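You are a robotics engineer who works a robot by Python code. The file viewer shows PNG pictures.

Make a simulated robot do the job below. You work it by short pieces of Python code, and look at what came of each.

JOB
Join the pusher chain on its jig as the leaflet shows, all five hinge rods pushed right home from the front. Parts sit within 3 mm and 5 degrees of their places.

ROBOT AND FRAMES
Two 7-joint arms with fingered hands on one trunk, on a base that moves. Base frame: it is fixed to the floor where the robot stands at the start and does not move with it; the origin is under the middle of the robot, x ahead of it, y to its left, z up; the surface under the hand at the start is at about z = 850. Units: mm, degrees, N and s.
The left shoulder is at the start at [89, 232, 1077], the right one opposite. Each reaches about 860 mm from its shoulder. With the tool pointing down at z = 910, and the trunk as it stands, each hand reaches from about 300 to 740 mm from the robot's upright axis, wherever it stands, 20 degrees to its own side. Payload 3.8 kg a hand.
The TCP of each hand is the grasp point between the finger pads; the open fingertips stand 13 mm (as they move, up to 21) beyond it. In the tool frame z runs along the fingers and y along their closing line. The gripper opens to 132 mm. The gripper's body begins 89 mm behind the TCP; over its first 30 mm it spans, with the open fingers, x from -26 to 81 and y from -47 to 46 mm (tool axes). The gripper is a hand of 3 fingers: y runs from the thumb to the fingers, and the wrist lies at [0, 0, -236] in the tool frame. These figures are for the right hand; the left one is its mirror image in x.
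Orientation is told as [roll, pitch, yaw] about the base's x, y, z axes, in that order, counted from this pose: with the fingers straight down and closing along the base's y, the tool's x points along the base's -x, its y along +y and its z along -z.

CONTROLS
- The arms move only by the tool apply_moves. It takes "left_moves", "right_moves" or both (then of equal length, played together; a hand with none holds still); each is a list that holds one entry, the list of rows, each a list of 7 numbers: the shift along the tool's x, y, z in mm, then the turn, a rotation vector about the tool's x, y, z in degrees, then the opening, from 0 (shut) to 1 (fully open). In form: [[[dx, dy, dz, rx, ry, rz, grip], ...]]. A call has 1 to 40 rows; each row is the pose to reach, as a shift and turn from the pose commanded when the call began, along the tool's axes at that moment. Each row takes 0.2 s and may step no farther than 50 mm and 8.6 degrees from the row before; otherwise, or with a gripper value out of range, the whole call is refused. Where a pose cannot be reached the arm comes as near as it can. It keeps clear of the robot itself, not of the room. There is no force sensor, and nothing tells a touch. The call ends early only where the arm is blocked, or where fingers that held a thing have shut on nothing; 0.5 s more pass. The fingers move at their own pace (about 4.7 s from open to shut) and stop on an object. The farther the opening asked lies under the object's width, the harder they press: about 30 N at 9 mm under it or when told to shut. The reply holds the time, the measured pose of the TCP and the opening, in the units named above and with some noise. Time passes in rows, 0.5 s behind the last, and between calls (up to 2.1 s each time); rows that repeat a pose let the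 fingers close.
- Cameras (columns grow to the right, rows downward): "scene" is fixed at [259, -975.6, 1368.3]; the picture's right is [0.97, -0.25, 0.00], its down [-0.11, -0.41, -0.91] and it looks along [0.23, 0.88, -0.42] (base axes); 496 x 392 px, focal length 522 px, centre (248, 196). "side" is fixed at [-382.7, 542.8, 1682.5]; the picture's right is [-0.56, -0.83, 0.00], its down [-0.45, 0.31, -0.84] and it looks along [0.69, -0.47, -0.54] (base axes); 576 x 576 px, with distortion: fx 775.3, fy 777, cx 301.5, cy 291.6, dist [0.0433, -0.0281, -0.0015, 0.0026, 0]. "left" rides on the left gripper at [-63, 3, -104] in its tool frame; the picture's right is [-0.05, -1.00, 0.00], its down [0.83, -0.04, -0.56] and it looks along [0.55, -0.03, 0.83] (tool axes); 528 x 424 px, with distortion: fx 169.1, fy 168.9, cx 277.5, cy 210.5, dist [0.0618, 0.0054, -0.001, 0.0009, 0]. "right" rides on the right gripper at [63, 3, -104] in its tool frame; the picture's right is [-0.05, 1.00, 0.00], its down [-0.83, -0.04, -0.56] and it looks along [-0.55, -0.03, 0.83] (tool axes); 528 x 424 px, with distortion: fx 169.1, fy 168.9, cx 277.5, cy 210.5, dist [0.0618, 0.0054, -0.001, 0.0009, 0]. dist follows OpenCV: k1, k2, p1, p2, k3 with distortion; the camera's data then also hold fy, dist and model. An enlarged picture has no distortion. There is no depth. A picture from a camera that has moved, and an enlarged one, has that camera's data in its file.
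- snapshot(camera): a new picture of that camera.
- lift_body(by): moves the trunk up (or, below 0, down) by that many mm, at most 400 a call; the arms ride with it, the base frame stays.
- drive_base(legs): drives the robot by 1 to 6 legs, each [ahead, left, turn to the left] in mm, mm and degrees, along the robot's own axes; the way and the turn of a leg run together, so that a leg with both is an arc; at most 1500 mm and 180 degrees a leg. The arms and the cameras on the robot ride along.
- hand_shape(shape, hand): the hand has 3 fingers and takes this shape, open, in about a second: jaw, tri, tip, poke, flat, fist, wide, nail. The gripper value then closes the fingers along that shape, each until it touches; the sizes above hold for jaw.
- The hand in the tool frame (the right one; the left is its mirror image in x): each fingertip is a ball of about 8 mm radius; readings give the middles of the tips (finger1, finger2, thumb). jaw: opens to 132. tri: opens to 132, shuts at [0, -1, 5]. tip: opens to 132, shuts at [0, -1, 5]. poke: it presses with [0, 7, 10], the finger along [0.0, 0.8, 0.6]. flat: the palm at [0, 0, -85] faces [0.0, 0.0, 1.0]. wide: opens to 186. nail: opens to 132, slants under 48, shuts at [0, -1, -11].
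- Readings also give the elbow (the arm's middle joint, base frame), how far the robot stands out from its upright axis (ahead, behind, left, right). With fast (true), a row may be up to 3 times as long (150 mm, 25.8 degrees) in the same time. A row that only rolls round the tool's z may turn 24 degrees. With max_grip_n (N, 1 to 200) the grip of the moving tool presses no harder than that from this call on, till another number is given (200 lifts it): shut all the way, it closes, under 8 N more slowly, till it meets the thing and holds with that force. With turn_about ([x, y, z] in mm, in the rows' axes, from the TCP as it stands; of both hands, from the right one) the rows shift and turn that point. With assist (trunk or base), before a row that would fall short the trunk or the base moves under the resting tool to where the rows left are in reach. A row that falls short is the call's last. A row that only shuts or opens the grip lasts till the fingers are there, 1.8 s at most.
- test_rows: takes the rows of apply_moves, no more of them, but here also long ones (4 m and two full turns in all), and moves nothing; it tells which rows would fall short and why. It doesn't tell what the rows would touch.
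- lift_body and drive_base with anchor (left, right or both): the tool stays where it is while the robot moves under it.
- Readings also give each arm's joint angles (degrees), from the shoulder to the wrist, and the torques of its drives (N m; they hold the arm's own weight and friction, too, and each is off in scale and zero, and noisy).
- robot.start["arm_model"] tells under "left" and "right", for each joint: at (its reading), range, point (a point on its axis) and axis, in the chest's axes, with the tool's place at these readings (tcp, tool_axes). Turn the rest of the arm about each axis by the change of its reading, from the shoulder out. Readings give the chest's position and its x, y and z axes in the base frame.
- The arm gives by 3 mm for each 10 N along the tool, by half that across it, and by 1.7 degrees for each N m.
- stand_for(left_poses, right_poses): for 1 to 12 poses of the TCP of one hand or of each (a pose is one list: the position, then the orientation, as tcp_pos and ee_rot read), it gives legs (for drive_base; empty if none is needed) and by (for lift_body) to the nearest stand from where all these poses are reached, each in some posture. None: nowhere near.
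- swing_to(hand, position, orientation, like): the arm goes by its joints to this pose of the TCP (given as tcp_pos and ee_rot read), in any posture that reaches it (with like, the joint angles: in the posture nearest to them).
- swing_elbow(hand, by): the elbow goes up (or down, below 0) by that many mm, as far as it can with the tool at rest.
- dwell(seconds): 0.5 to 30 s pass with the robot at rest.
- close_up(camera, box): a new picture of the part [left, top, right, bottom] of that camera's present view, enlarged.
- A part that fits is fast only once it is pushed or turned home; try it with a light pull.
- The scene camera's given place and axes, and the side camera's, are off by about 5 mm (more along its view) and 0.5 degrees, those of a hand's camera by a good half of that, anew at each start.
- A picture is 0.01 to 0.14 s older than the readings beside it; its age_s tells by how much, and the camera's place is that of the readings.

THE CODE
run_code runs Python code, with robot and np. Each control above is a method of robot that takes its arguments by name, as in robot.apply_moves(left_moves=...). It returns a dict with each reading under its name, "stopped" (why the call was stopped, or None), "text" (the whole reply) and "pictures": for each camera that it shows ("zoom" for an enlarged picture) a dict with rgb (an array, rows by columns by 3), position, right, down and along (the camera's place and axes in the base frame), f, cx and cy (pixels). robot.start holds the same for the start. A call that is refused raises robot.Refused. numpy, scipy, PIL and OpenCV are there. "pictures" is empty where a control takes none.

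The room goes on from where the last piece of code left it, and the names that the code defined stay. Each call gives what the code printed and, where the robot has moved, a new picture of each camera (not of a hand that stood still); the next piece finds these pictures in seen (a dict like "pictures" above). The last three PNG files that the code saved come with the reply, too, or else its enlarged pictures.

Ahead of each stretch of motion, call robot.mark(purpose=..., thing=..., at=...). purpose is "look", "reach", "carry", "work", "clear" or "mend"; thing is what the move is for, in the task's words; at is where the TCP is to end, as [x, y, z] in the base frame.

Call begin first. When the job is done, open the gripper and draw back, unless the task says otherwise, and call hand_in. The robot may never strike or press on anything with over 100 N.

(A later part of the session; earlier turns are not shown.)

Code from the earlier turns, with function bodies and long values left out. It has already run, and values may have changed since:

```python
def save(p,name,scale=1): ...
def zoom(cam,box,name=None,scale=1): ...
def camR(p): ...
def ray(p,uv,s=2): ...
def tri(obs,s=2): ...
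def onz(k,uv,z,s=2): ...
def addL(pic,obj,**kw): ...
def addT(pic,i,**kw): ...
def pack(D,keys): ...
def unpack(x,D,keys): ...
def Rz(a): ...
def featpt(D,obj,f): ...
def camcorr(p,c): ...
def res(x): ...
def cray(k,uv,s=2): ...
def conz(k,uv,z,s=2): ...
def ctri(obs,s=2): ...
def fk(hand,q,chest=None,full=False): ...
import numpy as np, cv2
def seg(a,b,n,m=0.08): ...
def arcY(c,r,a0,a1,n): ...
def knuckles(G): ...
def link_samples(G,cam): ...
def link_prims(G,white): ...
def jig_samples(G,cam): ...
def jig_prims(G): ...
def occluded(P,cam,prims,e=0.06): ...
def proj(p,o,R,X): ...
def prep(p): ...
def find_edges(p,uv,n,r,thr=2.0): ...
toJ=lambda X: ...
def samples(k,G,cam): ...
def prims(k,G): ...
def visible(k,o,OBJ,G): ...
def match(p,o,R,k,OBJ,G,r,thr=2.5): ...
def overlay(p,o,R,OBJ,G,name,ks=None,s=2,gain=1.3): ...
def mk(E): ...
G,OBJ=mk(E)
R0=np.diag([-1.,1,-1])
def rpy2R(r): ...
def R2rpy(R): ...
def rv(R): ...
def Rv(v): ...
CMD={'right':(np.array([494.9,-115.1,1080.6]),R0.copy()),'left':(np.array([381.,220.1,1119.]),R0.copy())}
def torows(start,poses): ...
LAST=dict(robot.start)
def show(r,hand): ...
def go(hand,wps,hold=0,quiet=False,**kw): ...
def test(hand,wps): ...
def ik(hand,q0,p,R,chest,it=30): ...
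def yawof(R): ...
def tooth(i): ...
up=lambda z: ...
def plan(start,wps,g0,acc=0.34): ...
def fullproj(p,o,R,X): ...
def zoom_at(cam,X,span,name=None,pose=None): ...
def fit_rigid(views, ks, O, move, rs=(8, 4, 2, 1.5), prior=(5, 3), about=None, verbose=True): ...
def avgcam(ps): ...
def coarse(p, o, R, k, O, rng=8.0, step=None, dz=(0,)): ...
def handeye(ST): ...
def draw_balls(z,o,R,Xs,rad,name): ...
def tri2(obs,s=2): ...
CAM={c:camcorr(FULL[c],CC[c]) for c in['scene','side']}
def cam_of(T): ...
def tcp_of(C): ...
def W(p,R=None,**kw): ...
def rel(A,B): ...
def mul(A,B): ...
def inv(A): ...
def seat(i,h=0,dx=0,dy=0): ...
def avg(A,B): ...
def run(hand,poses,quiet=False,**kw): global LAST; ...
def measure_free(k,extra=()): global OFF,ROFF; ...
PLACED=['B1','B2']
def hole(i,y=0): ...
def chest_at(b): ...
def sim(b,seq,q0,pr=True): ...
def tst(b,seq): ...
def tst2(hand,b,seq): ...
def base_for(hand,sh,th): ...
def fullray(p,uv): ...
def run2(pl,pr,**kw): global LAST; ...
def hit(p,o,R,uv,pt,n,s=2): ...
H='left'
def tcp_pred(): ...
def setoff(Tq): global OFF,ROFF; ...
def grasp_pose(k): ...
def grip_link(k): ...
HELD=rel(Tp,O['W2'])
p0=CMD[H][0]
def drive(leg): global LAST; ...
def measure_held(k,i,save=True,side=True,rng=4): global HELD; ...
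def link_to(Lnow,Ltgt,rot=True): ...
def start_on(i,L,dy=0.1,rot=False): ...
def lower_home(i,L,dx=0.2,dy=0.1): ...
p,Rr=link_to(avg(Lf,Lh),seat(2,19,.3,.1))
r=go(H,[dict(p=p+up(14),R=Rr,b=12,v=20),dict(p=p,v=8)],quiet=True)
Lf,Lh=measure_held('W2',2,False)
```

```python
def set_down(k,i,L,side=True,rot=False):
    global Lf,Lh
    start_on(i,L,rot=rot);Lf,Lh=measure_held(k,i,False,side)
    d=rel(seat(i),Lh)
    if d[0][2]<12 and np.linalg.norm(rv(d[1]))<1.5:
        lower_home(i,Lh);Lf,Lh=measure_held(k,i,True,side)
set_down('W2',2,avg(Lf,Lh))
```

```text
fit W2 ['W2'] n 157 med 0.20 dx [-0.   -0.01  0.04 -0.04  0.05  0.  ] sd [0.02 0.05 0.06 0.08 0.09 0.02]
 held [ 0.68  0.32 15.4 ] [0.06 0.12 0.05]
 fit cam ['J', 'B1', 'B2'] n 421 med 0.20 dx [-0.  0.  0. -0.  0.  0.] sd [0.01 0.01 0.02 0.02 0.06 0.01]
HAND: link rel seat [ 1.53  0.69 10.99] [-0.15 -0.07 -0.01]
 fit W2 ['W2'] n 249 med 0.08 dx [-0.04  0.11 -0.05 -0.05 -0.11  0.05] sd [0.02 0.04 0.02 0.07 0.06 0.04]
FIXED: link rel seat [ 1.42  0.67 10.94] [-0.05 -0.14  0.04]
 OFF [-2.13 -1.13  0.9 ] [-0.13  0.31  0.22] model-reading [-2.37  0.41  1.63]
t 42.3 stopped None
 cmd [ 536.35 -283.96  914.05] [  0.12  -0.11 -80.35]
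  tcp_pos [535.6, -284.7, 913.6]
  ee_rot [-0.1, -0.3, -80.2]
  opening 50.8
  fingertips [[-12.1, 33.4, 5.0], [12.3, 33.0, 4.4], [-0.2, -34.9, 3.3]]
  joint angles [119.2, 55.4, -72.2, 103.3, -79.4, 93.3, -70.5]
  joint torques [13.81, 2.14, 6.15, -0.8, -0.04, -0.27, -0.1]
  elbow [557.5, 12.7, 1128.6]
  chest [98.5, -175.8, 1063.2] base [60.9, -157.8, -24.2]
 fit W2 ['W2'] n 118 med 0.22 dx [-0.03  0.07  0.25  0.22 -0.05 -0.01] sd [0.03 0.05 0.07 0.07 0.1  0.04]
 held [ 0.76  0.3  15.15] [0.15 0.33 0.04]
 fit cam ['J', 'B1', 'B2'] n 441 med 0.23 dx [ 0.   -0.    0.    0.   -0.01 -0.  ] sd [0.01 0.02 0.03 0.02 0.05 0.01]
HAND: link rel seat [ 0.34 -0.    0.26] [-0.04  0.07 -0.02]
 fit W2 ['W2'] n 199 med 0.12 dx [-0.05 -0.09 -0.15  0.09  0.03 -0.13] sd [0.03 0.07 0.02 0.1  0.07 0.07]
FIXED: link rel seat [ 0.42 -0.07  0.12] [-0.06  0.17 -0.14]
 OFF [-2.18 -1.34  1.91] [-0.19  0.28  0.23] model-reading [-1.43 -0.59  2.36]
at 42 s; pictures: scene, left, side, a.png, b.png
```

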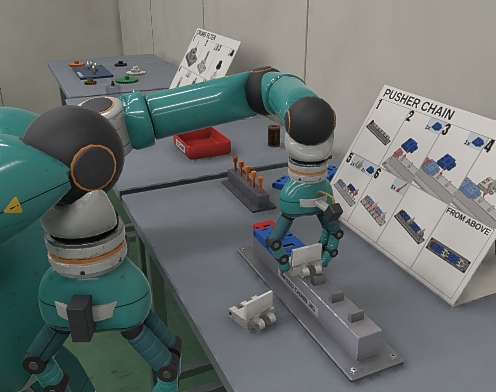

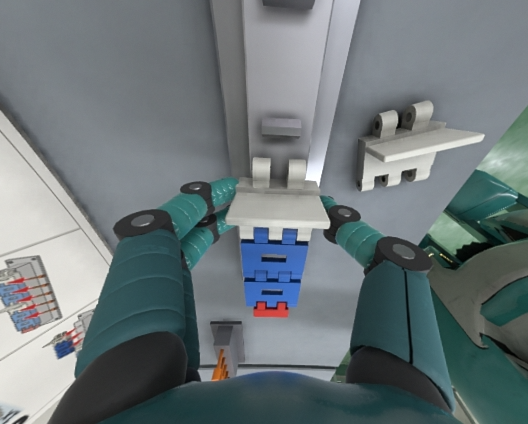

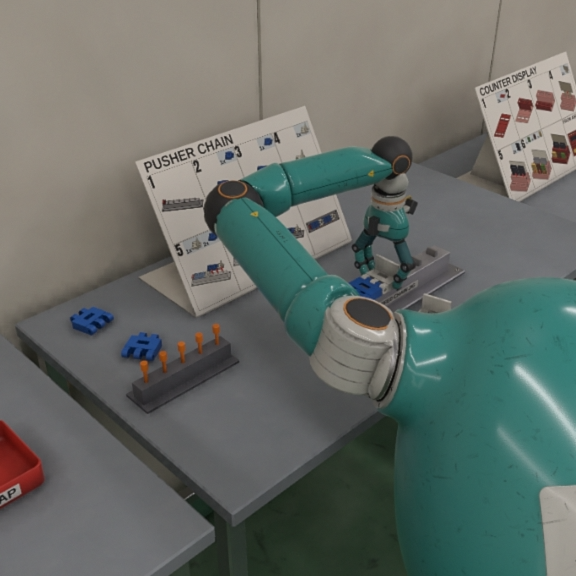

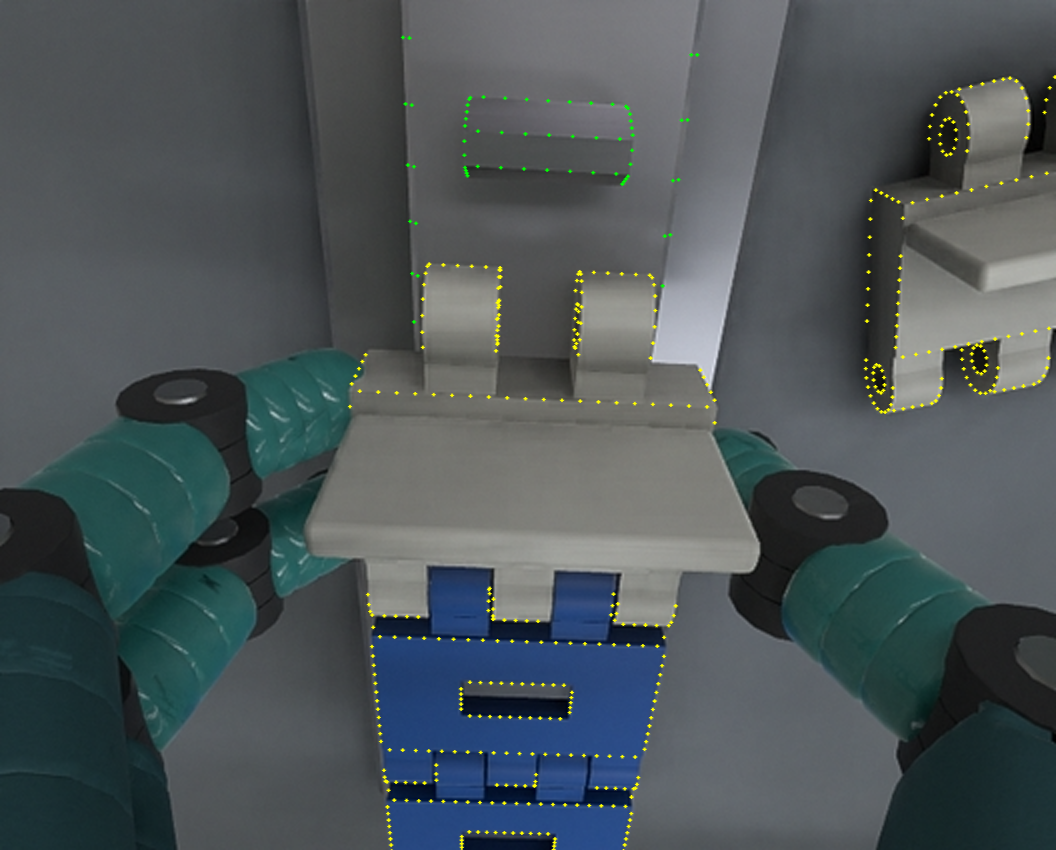

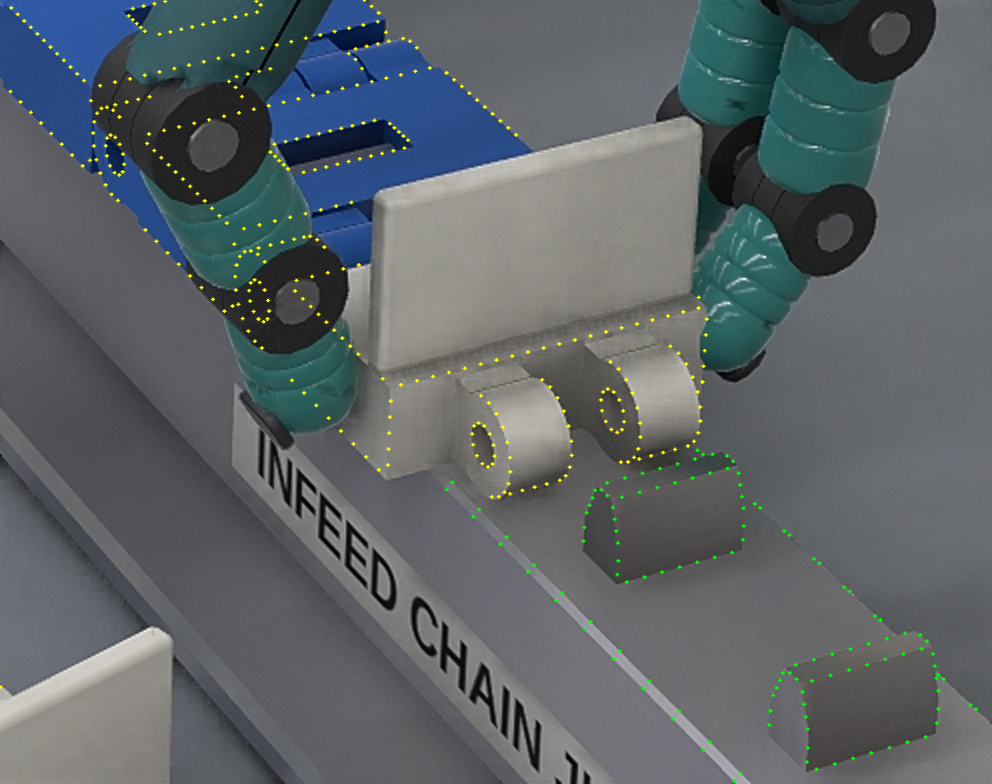

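```python
def measure_free(k,extra=()):
    o,R=cam_of(tcp_pred());z1=zoom_at(H,OBJ[k][0]+up(8),110,pose=(o,R))
    sh=coarse(z1,o,R,k,OBJ,rng=6);o=o-sh
    o,R=fit_rigid([(z1,o,R)],[k],OBJ,'cam',rs=(7,4,2),prior=(4,.2),about=OBJ[k][0],verbose=False)
    zs=[z1]+[zoom_at(H,X,110,pose=(o,R)) for X in extra]
    o,R=fit_rigid([(z,o,R) for z in zs],list(OBJ),OBJ,'cam',rs=(4,2,1.5),prior=(2,.3),about=OBJ[k][0])
    setoff(tcp_of((o,R)))
    zz=zoom_at(H,OBJ[k][0]+up(8),220,pose=(o,R));overlay(zz,o,R,OBJ,G,'a.png',s=1)
def release(thing):
    p0,Rc=CMD[H];robot.mark(purpose='clear',thing=thing,at=(p0+up(50)).tolist())
    r=run(H,[(p0,Rc,70/132)],quiet=True);assert r[H+'_opening']>64;return p0
OBJ['W2']=seat(2,0,.2,0);PLACED.append('W2')
p0=release('first white pusher link')
OFF=np.array([-2.4,-0.5,0.8]);ROFF=Rv([-.1,.2,.18])
gp,gR=grasp_pose('B3')
robot.mark(purpose='reach',thing='third blue link',at=gp.tolist())
r=go(H,[dict(p=p0+up(72),b=28),W(np.r_[gp[:2],965],gR,b=50),W(gp+up(22),v=20)])
measure_free('B3')
```

```text
t 47.6 stopped None
 cmd [662.99 149.48 887.84] [  0.21  -0.07 -46.39]
  tcp_pos [661.6, 147.1, 886.5]
  ee_rot [0.0, -0.1, -46.5]
  opening 68.9
  fingertips [[-11.8, 42.7, 4.8], [12.3, 43.3, 6.2], [-0.4, -43.9, 4.1]]
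  joint angles [95.2, 114.3, -74.3, 99.3, -73.0, 81.5, -103.6]
  joint torques [4.86, 5.41, 6.22, -1.53, 0.05, -0.19, -0.11]
  elbow [398.3, 284.5, 1159.3]
  chest [98.5, -175.8, 1063.4] base [60.9, -157.8, -24.2]
 fit cam ['B1', 'B2', 'B3', 'B4', 'W1', 'W2', 'J'] n 243 med 0.11 dx [-0.   -0.   -0.   -0.01  0.01 -0.  ] sd [0.03 0.03 0.05 0.08 0.07 0.02]
 OFF [-2.25 -1.54  0.29] [-0.12  0.42 -0.03] model-reading [-0.85  0.85  1.63]
at 48 s; pictures: scene, left, side, a.png
```

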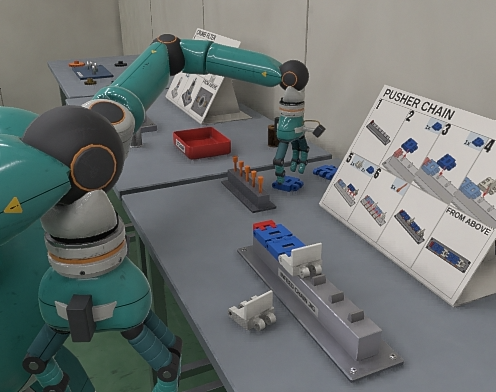

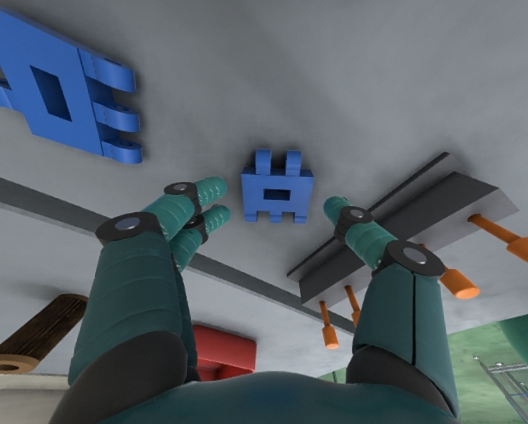

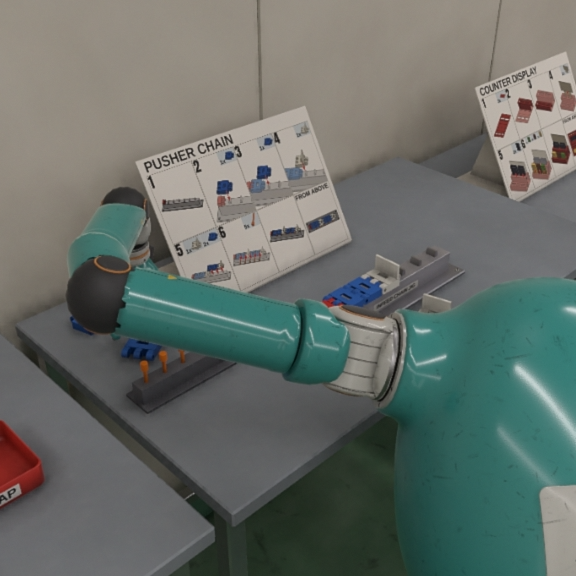

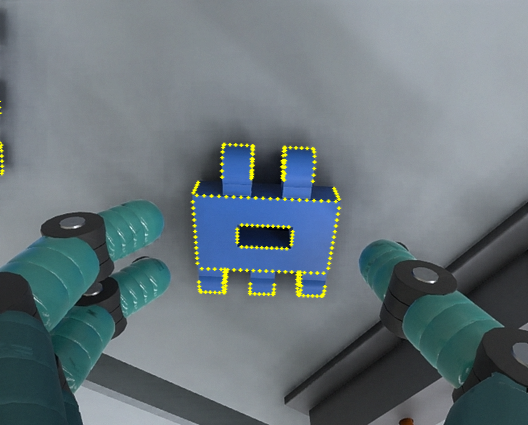

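```python
def held_now(k):
    global HELD
    Tp=tcp_pred();o,R=cam_of(Tp);O=dict(OBJ);z1=zoom_at(H,OBJ[k][0]+up(10),110,pose=(o,R))
    O[k]=fit_rigid([(z1,o,R)],[k],O,k,rs=(14,8,5,3,2,1.5));HELD=rel(Tp,O[k]);print(' held',HELD[0],rv(R0@HELD[1]))
    assert np.linalg.norm(HELD[0]-[0,0,16])<3.5 and np.linalg.norm(rv(R0@HELD[1]))<3
grip_link('B3');held_now('B3')
p0=CMD[H][0];OFF=np.array([-2.4,-0.7,1.0]);ROFF=Rv([-.14,.29,.2])
T=mul(seat(3,19,.6,0),inv(HELD))
robot.mark(purpose='carry',thing='third blue link',at=mul(seat(3),inv(HELD))[0].tolist())
r=go(H,[dict(p=p0+up(112),b=60),W(np.r_[T[0][:2],995],T[1],b=28),W(T[0],v=14)],quiet=True)
Lf,Lh=measure_held('B3',3)
```

```text
opening 50.0 [[-12.5, 34.0, 5.0], [12.0, 33.8, 5.2], [0.6, -32.6, 4.3]] [661.7, 149.0, 865.1] [662.84 150.52 866.36]
 fit B3 ['B3'] n 213 med 0.15 dx [ 0.98  0.88 -0.01 -0.14  0.56 -0.18] sd [0.03 0.03 0.05 0.08 0.07 0.02]
 held [-0.04  1.12 16.21] [-0.5   0.29 -0.18]
 fit B3 ['B3'] n 216 med 0.12 dx [-0.11  0.1   0.05  0.27 -0.14  0.  ] sd [0.02 0.03 0.04 0.07 0.08 0.02]
 held [ 0.07  1.03 16.15] [-0.32  0.53 -0.18]
 fit cam ['J', 'B1', 'B2', 'W2'] n 307 med 0.13 dx [-0.   -0.    0.    0.   -0.01 -0.  ] sd [0.02 0.01 0.02 0.02 0.06 0.01]
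HAND: link rel seat [ 0.63 -0.16 21.51] [ 0.27 -0.01  0.12]
 fit B3 ['B3'] n 307 med 0.11 dx [-0.28 -0.71  0.47 -0.11  0.   -0.02] sd [0.02 0.03 0.01 0.05 0.06 0.04]
FIXED: link rel seat [ 1.27 -0.56 21.97] [ 0.24 -0.12  0.1 ]
 OFF [-2.47 -0.79  3.45] [-0.37  0.17  0.32] model-reading [-4.07 -0.26  1.29]
at 55 s; pictures: scene, left, side, a.png, b.png
```

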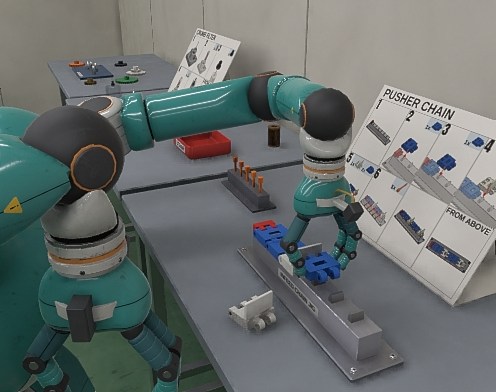

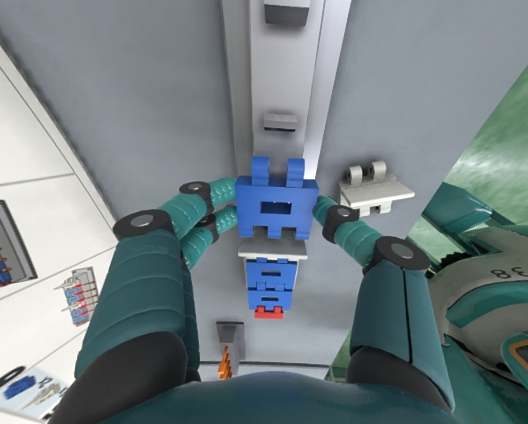

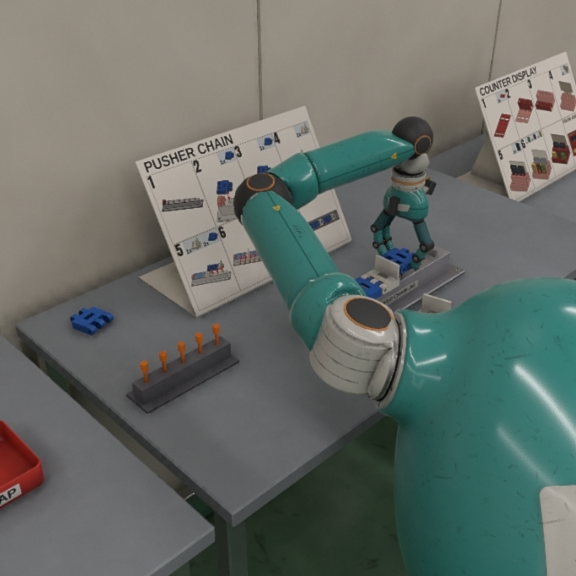

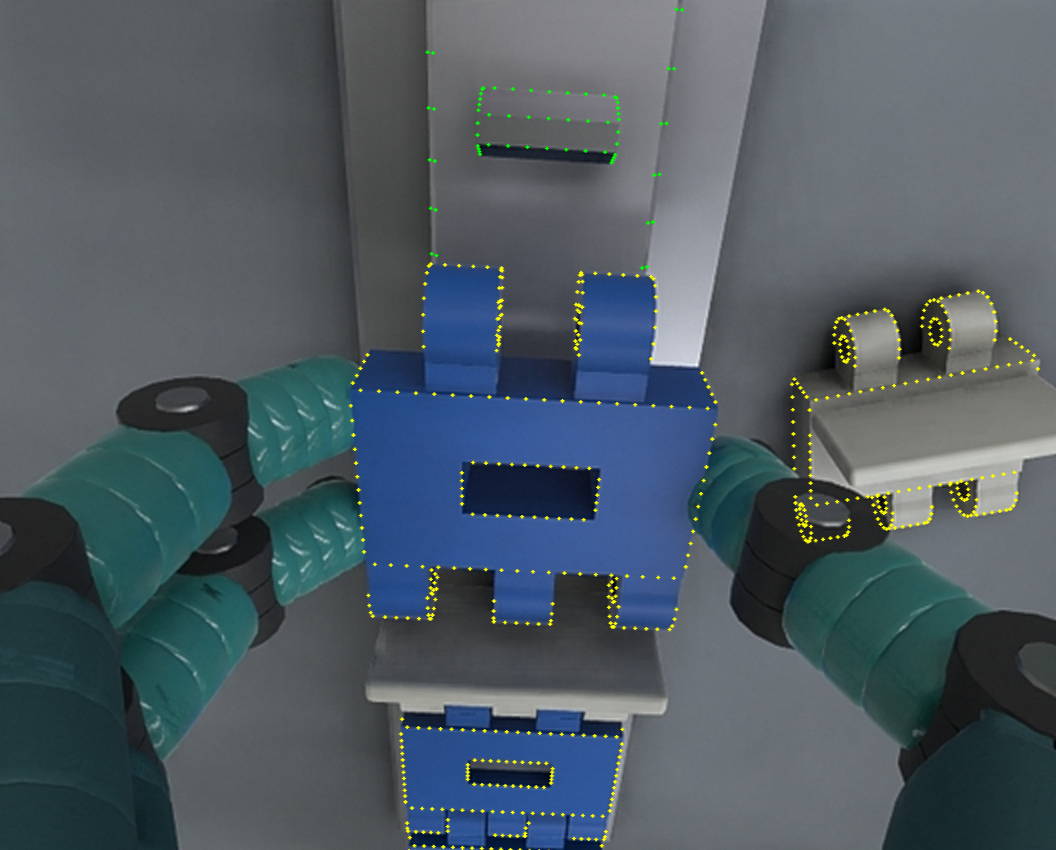

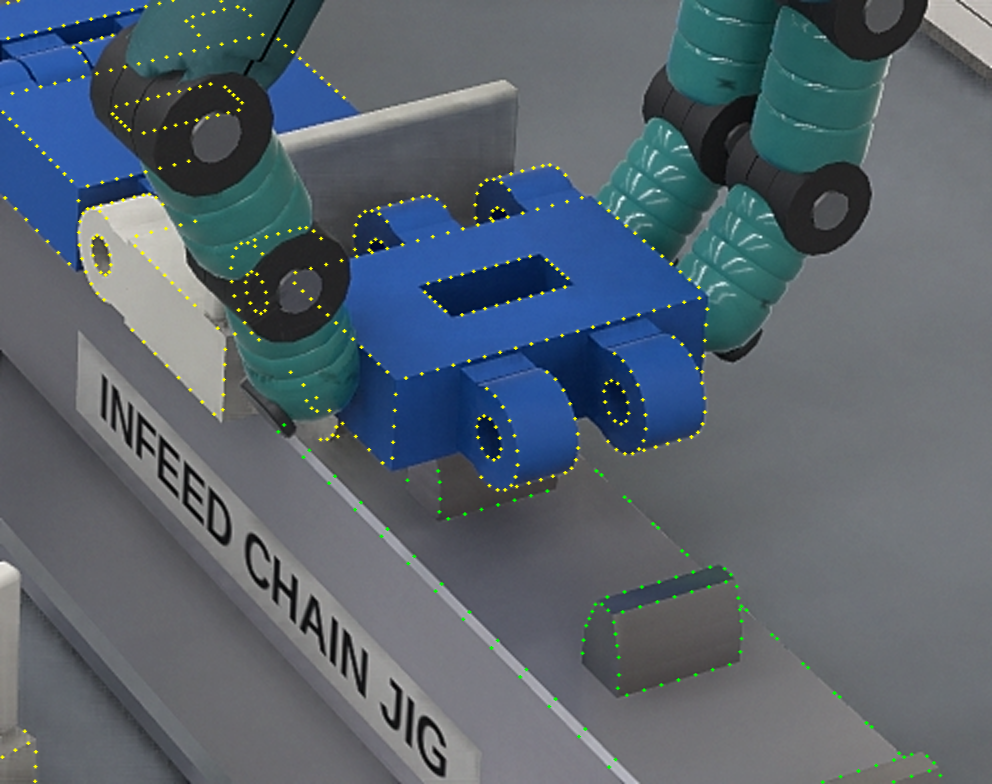

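```python
set_down('B3',3,Lh,side=False)
```

```text
fit B3 ['B3'] n 210 med 0.13 dx [-0.02  0.01 -0.03  0.04  0.04  0.02] sd [0.02 0.03 0.04 0.06 0.08 0.02]
 held [ 0.08  1.01 16.19] [-0.35  0.57 -0.16]
 fit cam ['J', 'B1', 'B2', 'W2'] n 306 med 0.14 dx [ 0.    0.   -0.    0.    0.01  0.  ] sd [0.01 0.01 0.02 0.02 0.06 0.01]
HAND: link rel seat [0.28 1.27 9.94] [0.12 0.02 0.15]
 fit B3 ['B3'] n 200 med 0.07 dx [-0.07 -0.03  0.11 -0.09 -0.15 -0.  ] sd [0.27 0.59 0.4  0.07 0.07 0.04]
FIXED: link rel seat [ 0.3   1.2  10.04] [ 0.25 -0.1   0.15]
 OFF [-1.29 -0.46  2.42] [-0.41  0.27  0.32] model-reading [-2.47 -0.17  1.46]
t 57.5 stopped None
 cmd [ 543.15 -333.33  913.3 ] [  0.81  -0.2  -80.08]
  tcp_pos [544.0, -334.6, 914.5]
  ee_rot [0.6, -0.6, -79.9]
  opening 50.1
  fingertips [[-12.5, 33.6, 5.0], [12.7, 33.1, 5.2], [0.6, -32.6, 4.3]]
  joint angles [119.2, 46.5, -70.3, 93.2, -82.9, 95.6, -71.5]
  joint torques [14.66, 2.0, 6.53, -0.32, -0.08, -0.55, -0.15]
  elbow [556.3, -31.2, 1116.7]
  chest [98.6, -175.7, 1063.3] base [60.9, -157.8, -24.2]
 fit B3 ['B3'] n 173 med 0.15 dx [-0.05  0.22  0.24  0.25  0.28 -0.1 ] sd [0.02 0.04 0.05 0.07 0.09 0.03]
 held [ 0.3   1.01 15.95] [-0.58  0.87 -0.26]
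 fit cam ['J', 'B1', 'B2', 'W2'] n 375 med 0.17 dx [ 0.    0.   -0.   -0.01  0.03  0.  ] sd [0.01 0.01 0.02 0.01 0.05 0.01]
HAND: link rel seat [ 0.2  -0.31 -0.06] [-0.22  0.26  0.03]
 fit B3 ['B3'] n 165 med 0.08 dx [-0.11 -0.28  0.32  0.03 -0.41  0.11] sd [0.29 0.63 0.44 0.08 0.1  0.07]
FIXED: link rel seat [ 0.46 -0.47  0.25] [0.19 0.21 0.14]
 OFF [-1.62 -0.73  3.13] [-0.48  0.37  0.31] model-reading [-2.47  0.54  1.93]
at 57 s; pictures: scene, left, side, a.png, b.png
```

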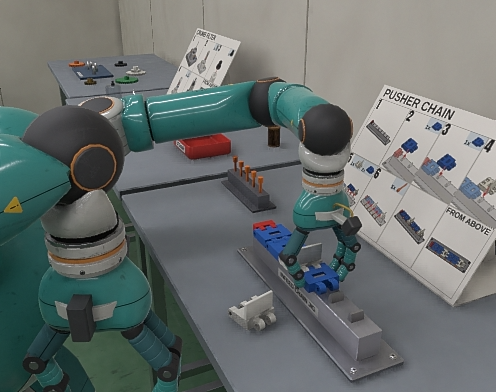

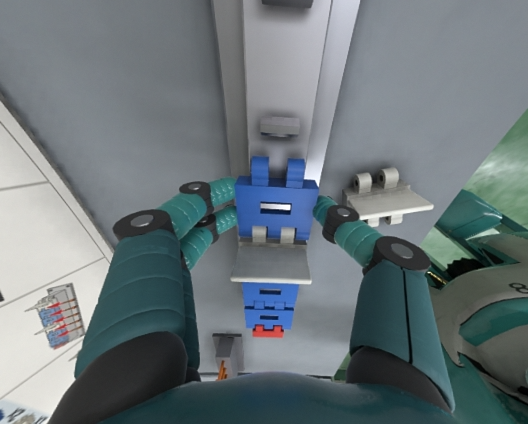

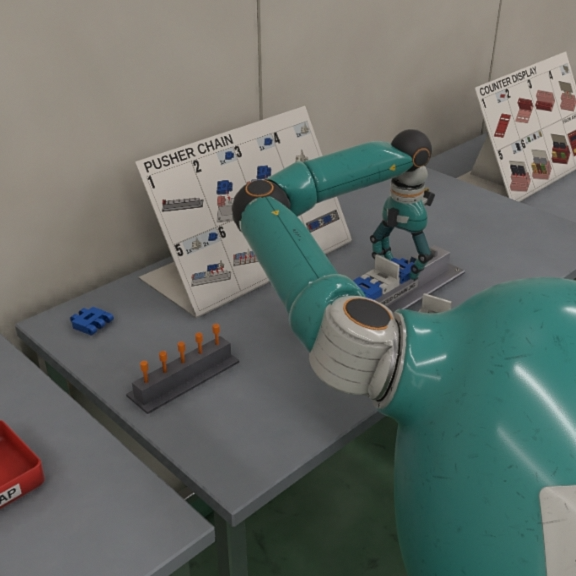

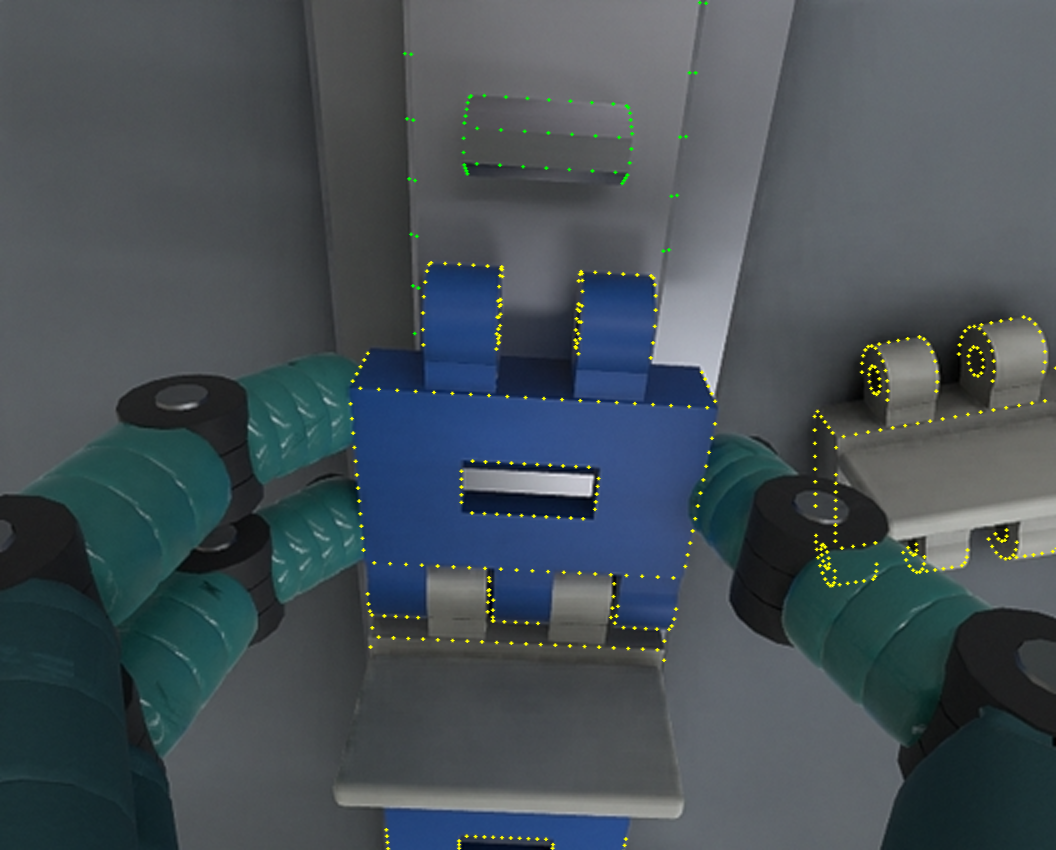

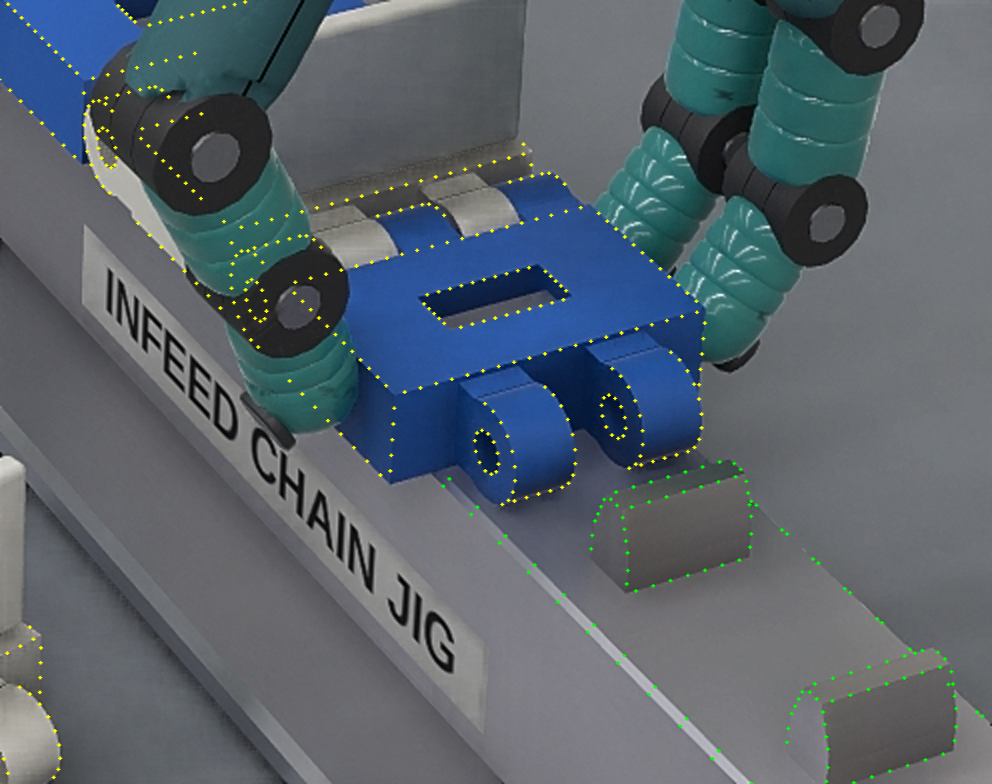

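```python
OBJ['B3']=seat(3,0,.15,-.15);PLACED.append('B3')
print('back edge',toJ(conz('side_l34',(0,255),850.4)),toJ(conz('side_l34',(440,65),850.4)))
print('leaflet',toJ(conz('side_rods',(712,228),850.4)),toJ(conz('side_rods',(385,0),850.4)),toJ([844,55,1119]))
gp,gR=grasp_pose('B4');print('cam tip',toJ(gp+gR@[-81,15,-104]),toJ(gp+gR@[-81,-15,-104]),toJ(gp),toJ([640,130,985]))
OFF=np.array([-2.3,-1.6,0.3]);ROFF=Rv([-.12,.35,.05])
p0=CMD[H][0]
wp=[dict(p=p0+up(75),b=25),W([635,140,980],Rz(0)@R0,b=90),W(gp+up(70),gR,b=35),W(gp+up(22),v=20)]
test(H,wp)
for p,R,g in plan(CMD[H],wp,0)[::2]: print(toJ(p),toJ(p+R@[-81,0,-104]),toJ(p+R@[0,-66,-45]),toJ(p+R@[0,66,-45]))
```

```text
back edge [-337.4   427.9   -50.14] [-245.15  427.28  -50.14]
leaflet [-177.96  211.98  -50.14] [-175.34  341.22  -50.14] [-180.72  363.64  218.46]
cam tip [-366.36  407.01   70.1 ] [-337.48  415.14   70.1 ] [-329.97  333.11  -33.9 ] [-289.78  175.63   84.46]
23 every row is in reach
left fingertips at the last pose, as now bent (base frame): [[786.0, 234.0, 882.0], [764.0, 223.0, 882.0], [804.0, 169.0, 883.0]]
[149.9    0.31  19.18] [230.53  -1.19 123.45] [149.72 -66.32  63.24] [149.76  65.67  65.11]
[149.22   0.57  70.53] [229.85  -0.76 174.8 ] [149.18 -66.06 114.59] [148.94  65.93 116.45]
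[84.45 25.62 86.51] [163.56  40.48 190.9 ] [ 97.6  -39.64 130.66] [ 71.09  89.66 132.35]
[11.94 53.67 85.13] [ 85.58  85.87 189.62] [ 39.19  -6.98 129.4 ] [-15.41 113.19 130.85]
[-60.57  81.72  83.75] [  3.87 129.6  188.3 ] [-20.59  28.7  128.15] [-100.56  133.71  129.34]
[-133.08  109.76   82.37] [-81.1  170.9  186.95] [-82.39  67.01 126.91] [-183.71  151.61  127.82]
[-205.6   137.81   80.99] [-168.7   209.09  185.55] [-146.75  107.46  125.67] [-264.35  167.4   126.3 ]
[-272.91  175.34   76.41] [-253.87  253.36  180.94] [-208.68  159.61  121.23] [-337.03  190.44  121.59]
[-312.65  239.3    61.72] [-312.81  319.63  166.24] [-246.6   239.22  106.66] [-378.6   238.79  106.79]
[-326.43  309.91   42.39] [-342.56  388.6   146.91] [-261.72  322.86   87.41] [-391.04  296.4    87.37]
[-331.15  335.64   11.97] [-352.93  412.97  116.49] [-267.56  353.19   57.02] [-394.65  317.53   56.92]
[-331.15  335.65  -12.2 ] [-352.93  412.97   92.32] [-267.56  353.19   32.85] [-394.65  317.53   32.75]
at 57 s; pictures: scene, side
```

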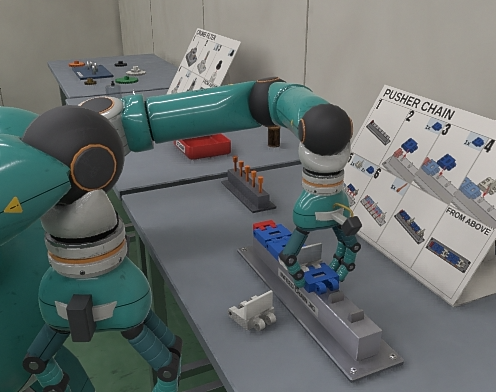

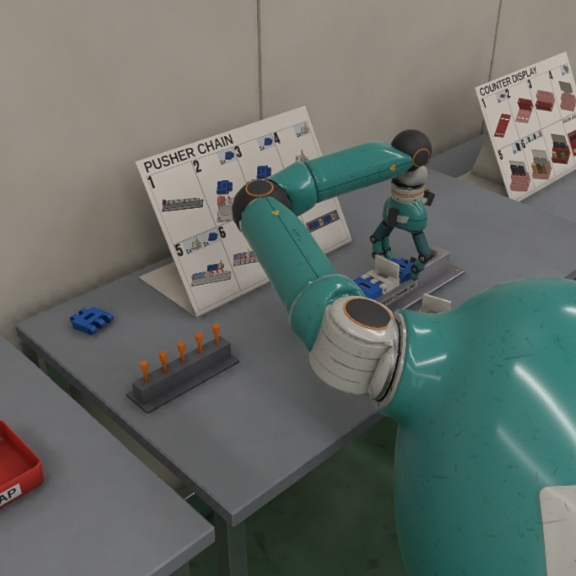

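```python
p0=release('third blue link')
robot.mark(purpose='reach',thing='fourth blue link',at=gp.tolist())
r=go(H,wp)
measure_free('B4')
```

```text
t 63.6 stopped None
 cmd [790.48 198.35 888.34] [-0.04 -0.37 25.61]
  tcp_pos [787.7, 198.0, 884.4]
  ee_rot [-0.1, -0.2, 25.7]
  opening 68.9
  fingertips [[-12.1, 43.2, 5.2], [12.2, 42.8, 4.7], [0.0, -44.1, 4.3]]
  joint angles [99.5, 93.0, -75.6, 54.2, -77.2, 89.3, -54.7]
  joint torques [8.98, 5.51, 5.17, -1.12, -0.07, -0.16, -0.06]
  elbow [489.7, 219.2, 1117.0]
  chest [100.0, -175.4, 1063.8] base [60.9, -157.9, -24.2]
 fit cam ['B1', 'B2', 'B3', 'B4', 'W1', 'W2', 'J'] n 262 med 0.10 dx [ 0.    0.    0.   -0.   -0.01  0.01] sd [0.03 0.02 0.05 0.07 0.07 0.02]
 OFF [-3.23 -0.54 -1.21] [-0.22  0.1   0.15] model-reading [-0.44 -0.19  2.73]
at 64 s; pictures: scene, left, side, a.png
```

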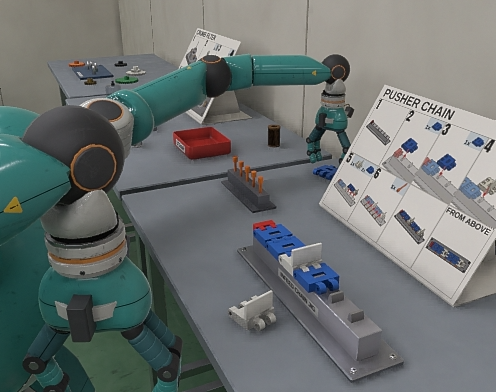

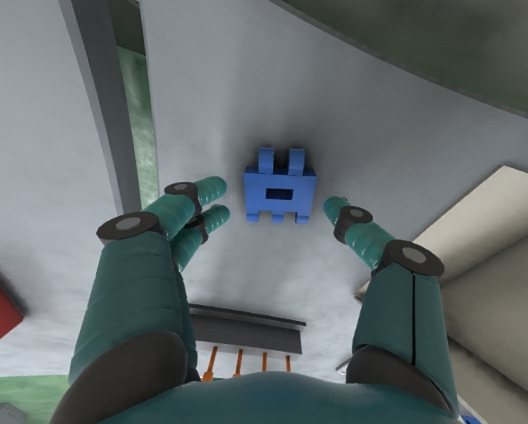

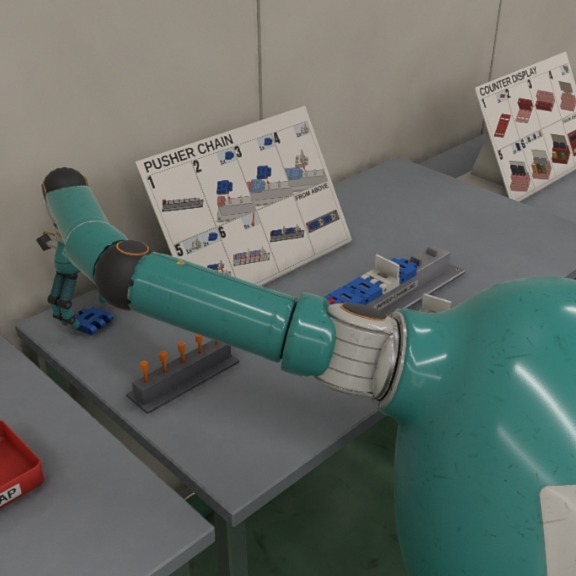

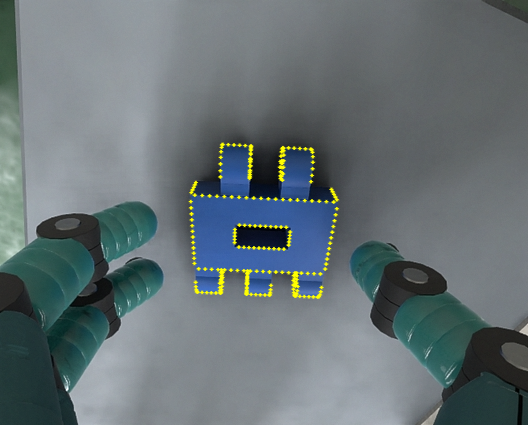

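```python
grip_link('B4');held_now('B4')
p0=CMD[H][0];OFF=np.array([-1.9,-0.6,2.6]);ROFF=Rv([-.35,.22,.3])
T=mul(seat(4,19.5,.6,0),inv(HELD))
robot.mark(purpose='carry',thing='fourth blue link',at=mul(seat(4),inv(HELD))[0].tolist())
r=go(H,[dict(p=p0+up(60),b=30),W([635,140,985],Rz(0)@R0,b=90),W(np.r_[T[0][:2],985],T[1],b=35),W(T[0],v=14)],quiet=True)
Lf,Lh=measure_held('B4',4,side=False)
```

```text
opening 50.7 [[-12.2, 33.0, 5.2], [12.0, 32.4, 5.2], [-0.6, -33.8, 3.9]] [789.6, 196.7, 866.3] [791.41 197.29 867.86]
 fit B4 ['B4'] n 216 med 0.12 dx [-0.94  0.77 -0.79  0.13 -0.02 -0.08] sd [0.04 0.03 0.05 0.08 0.07 0.02]
 held [ 0.51  0.9  16.99] [ 0.11 -0.07 -0.08]
 fit B4 ['B4'] n 213 med 0.13 dx [-0.07  0.1  -0.18  0.15  0.23  0.04] sd [0.02 0.03 0.04 0.07 0.08 0.02]
 held [ 0.63  0.85 17.17] [-0.09  0.11 -0.04]
 fit cam ['J', 'B1', 'B2', 'W2', 'B3'] n 240 med 0.14 dx [-0.    0.    0.01 -0.   -0.01 -0.  ] sd [0.02 0.02 0.03 0.03 0.07 0.01]
HAND: link rel seat [ 0.01 -0.3  18.51] [ 0.02  0.33 -0.15]
 fit B4 ['B4'] n 197 med 0.08 dx [-0.14  0.1   0.19  0.1  -0.07  0.06] sd [0.25 0.51 0.37 0.07 0.07 0.04]
FIXED: link rel seat [-0.11 -0.42 18.7 ] [ 0.11  0.41 -0.09]
 OFF [-2.29 -0.22  1.78] [-0.17  0.02  0.11] model-reading [-2.75  0.07  1.72]
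at 71 s; pictures: scene, left, side, a.png, b.png
```

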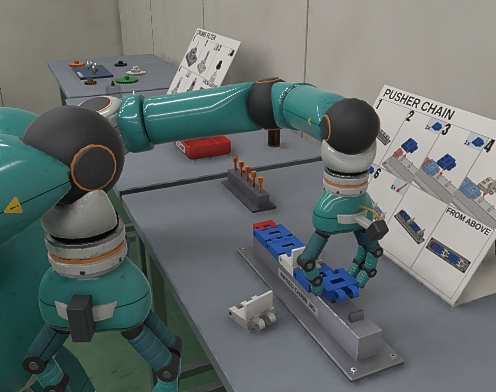

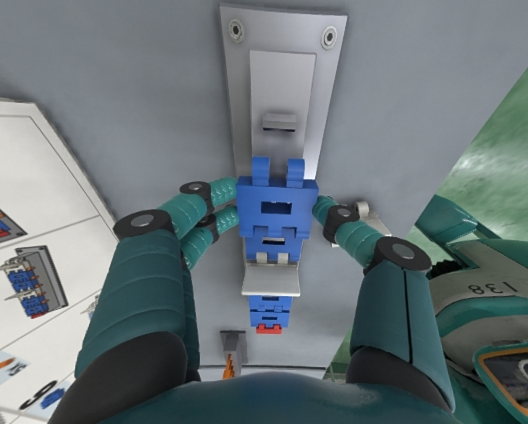

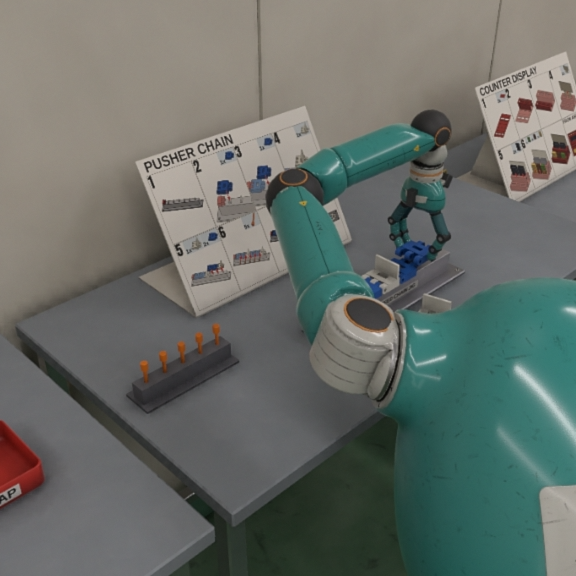

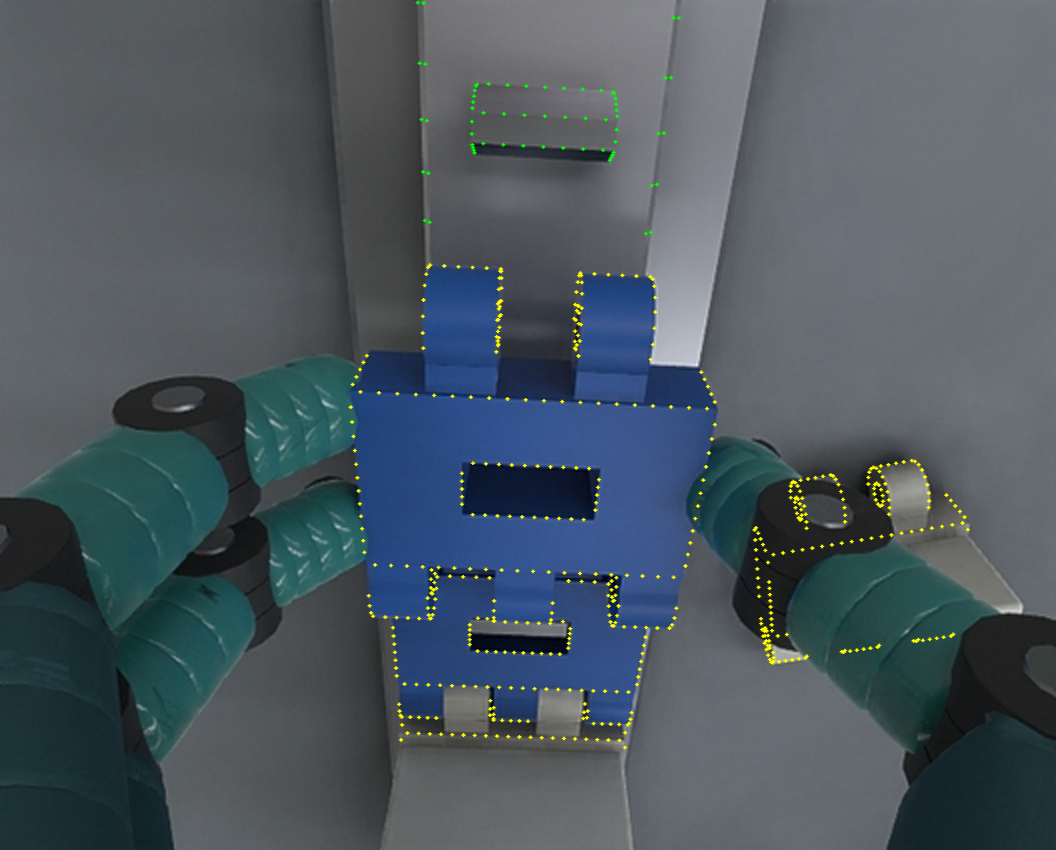

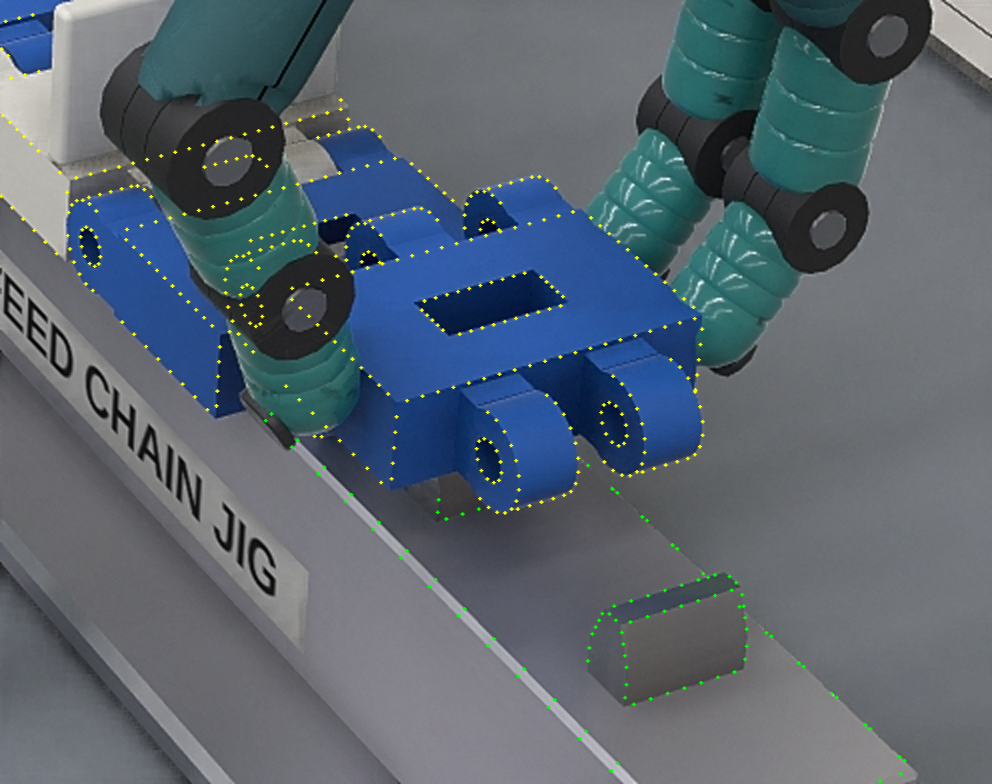

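```python
def set_down(k,i,L,side=False,rot=False):
    global Lf,Lh
    start_on(i,L,dy=-0.2,rot=rot);Lf,Lh=measure_held(k,i,False,side)
    d=rel(seat(i),Lh)
    if d[0][2]<12 and np.linalg.norm(rv(d[1]))<1.5:
        lower_home(i,Lh);Lf,Lh=measure_held(k,i,True,side)
set_down('B4',4,Lh)
```

```text
fit B4 ['B4'] n 209 med 0.14 dx [-0.02 -0.   -0.   -0.   -0.01 -0.01] sd [0.02 0.04 0.04 0.08 0.09 0.02]
 held [ 0.63  0.83 17.17] [-0.08  0.11 -0.05]
 fit cam ['J', 'B1', 'B2', 'W2', 'B3'] n 255 med 0.17 dx [ 0. -0. -0.  0.  0. -0.] sd [0.01 0.01 0.03 0.03 0.06 0.01]
HAND: link rel seat [ 1.13  0.3  11.1 ] [ 0.06  0.28 -0.16]
 fit B4 ['B4'] n 197 med 0.08 dx [-0.23 -0.44  0.33  0.01  0.01  0.07] sd [0.28 0.55 0.41 0.07 0.08 0.04]
FIXED: link rel seat [ 1.53 -0.   11.43] [ 0.05  0.3  -0.09]
 OFF [-1.66 -0.85  1.89] [-0.21 -0.01  0.11] model-reading [-2.46  0.28  1.51]
t 73.6 stopped None
 cmd [ 552.54 -382.89  914.82] [  0.16   0.38 -80.29]
  tcp_pos [552.9, -382.8, 916.5]
  ee_rot [0.3, 0.2, -80.2]
  opening 50.4
  fingertips [[-12.2, 33.0, 5.2], [12.0, 32.4, 5.2], [-0.6, -33.8, 3.9]]
  joint angles [121.9, 37.3, -71.9, 79.0, -83.4, 96.4, -76.7]
  joint torques [15.22, 2.19, 5.14, -1.14, -0.24, -0.27, -0.13]
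  elbow [541.5, -89.7, 1118.3]
  chest [98.9, -175.2, 1062.0] base [60.9, -157.8, -24.2]
 fit B4 ['B4'] n 172 med 0.15 dx [ 0.07  0.07  0.15 -0.11  0.1  -0.01] sd [0.02 0.04 0.05 0.07 0.08 0.03]
 held [ 0.69  0.91 17.03] [-0.19  0.02 -0.07]
 fit cam ['J', 'B1', 'B2', 'W2', 'B3'] n 289 med 0.16 dx [-0. -0.  0. -0. -0. -0.] sd [0.01 0.01 0.02 0.03 0.05 0.01]
HAND: link rel seat [-0.23  0.14  0.11] [-0.01  0.17 -0.21]
 fit B4 ['B4'] n 158 med 0.09 dx [-0.15 -0.22 -0.08 -0.06  0.04  0.13] sd [0.32 0.62 0.47 0.08 0.09 0.07]
FIXED: link rel seat [-0.04 -0.05  0.03] [-0.06  0.12 -0.08]
 OFF [-1.78 -0.48  2.85] [-0.22 -0.06  0.07] model-reading [-2.14 -0.57  1.18]
at 74 s; pictures: scene, left, side, a.png, b.png
```

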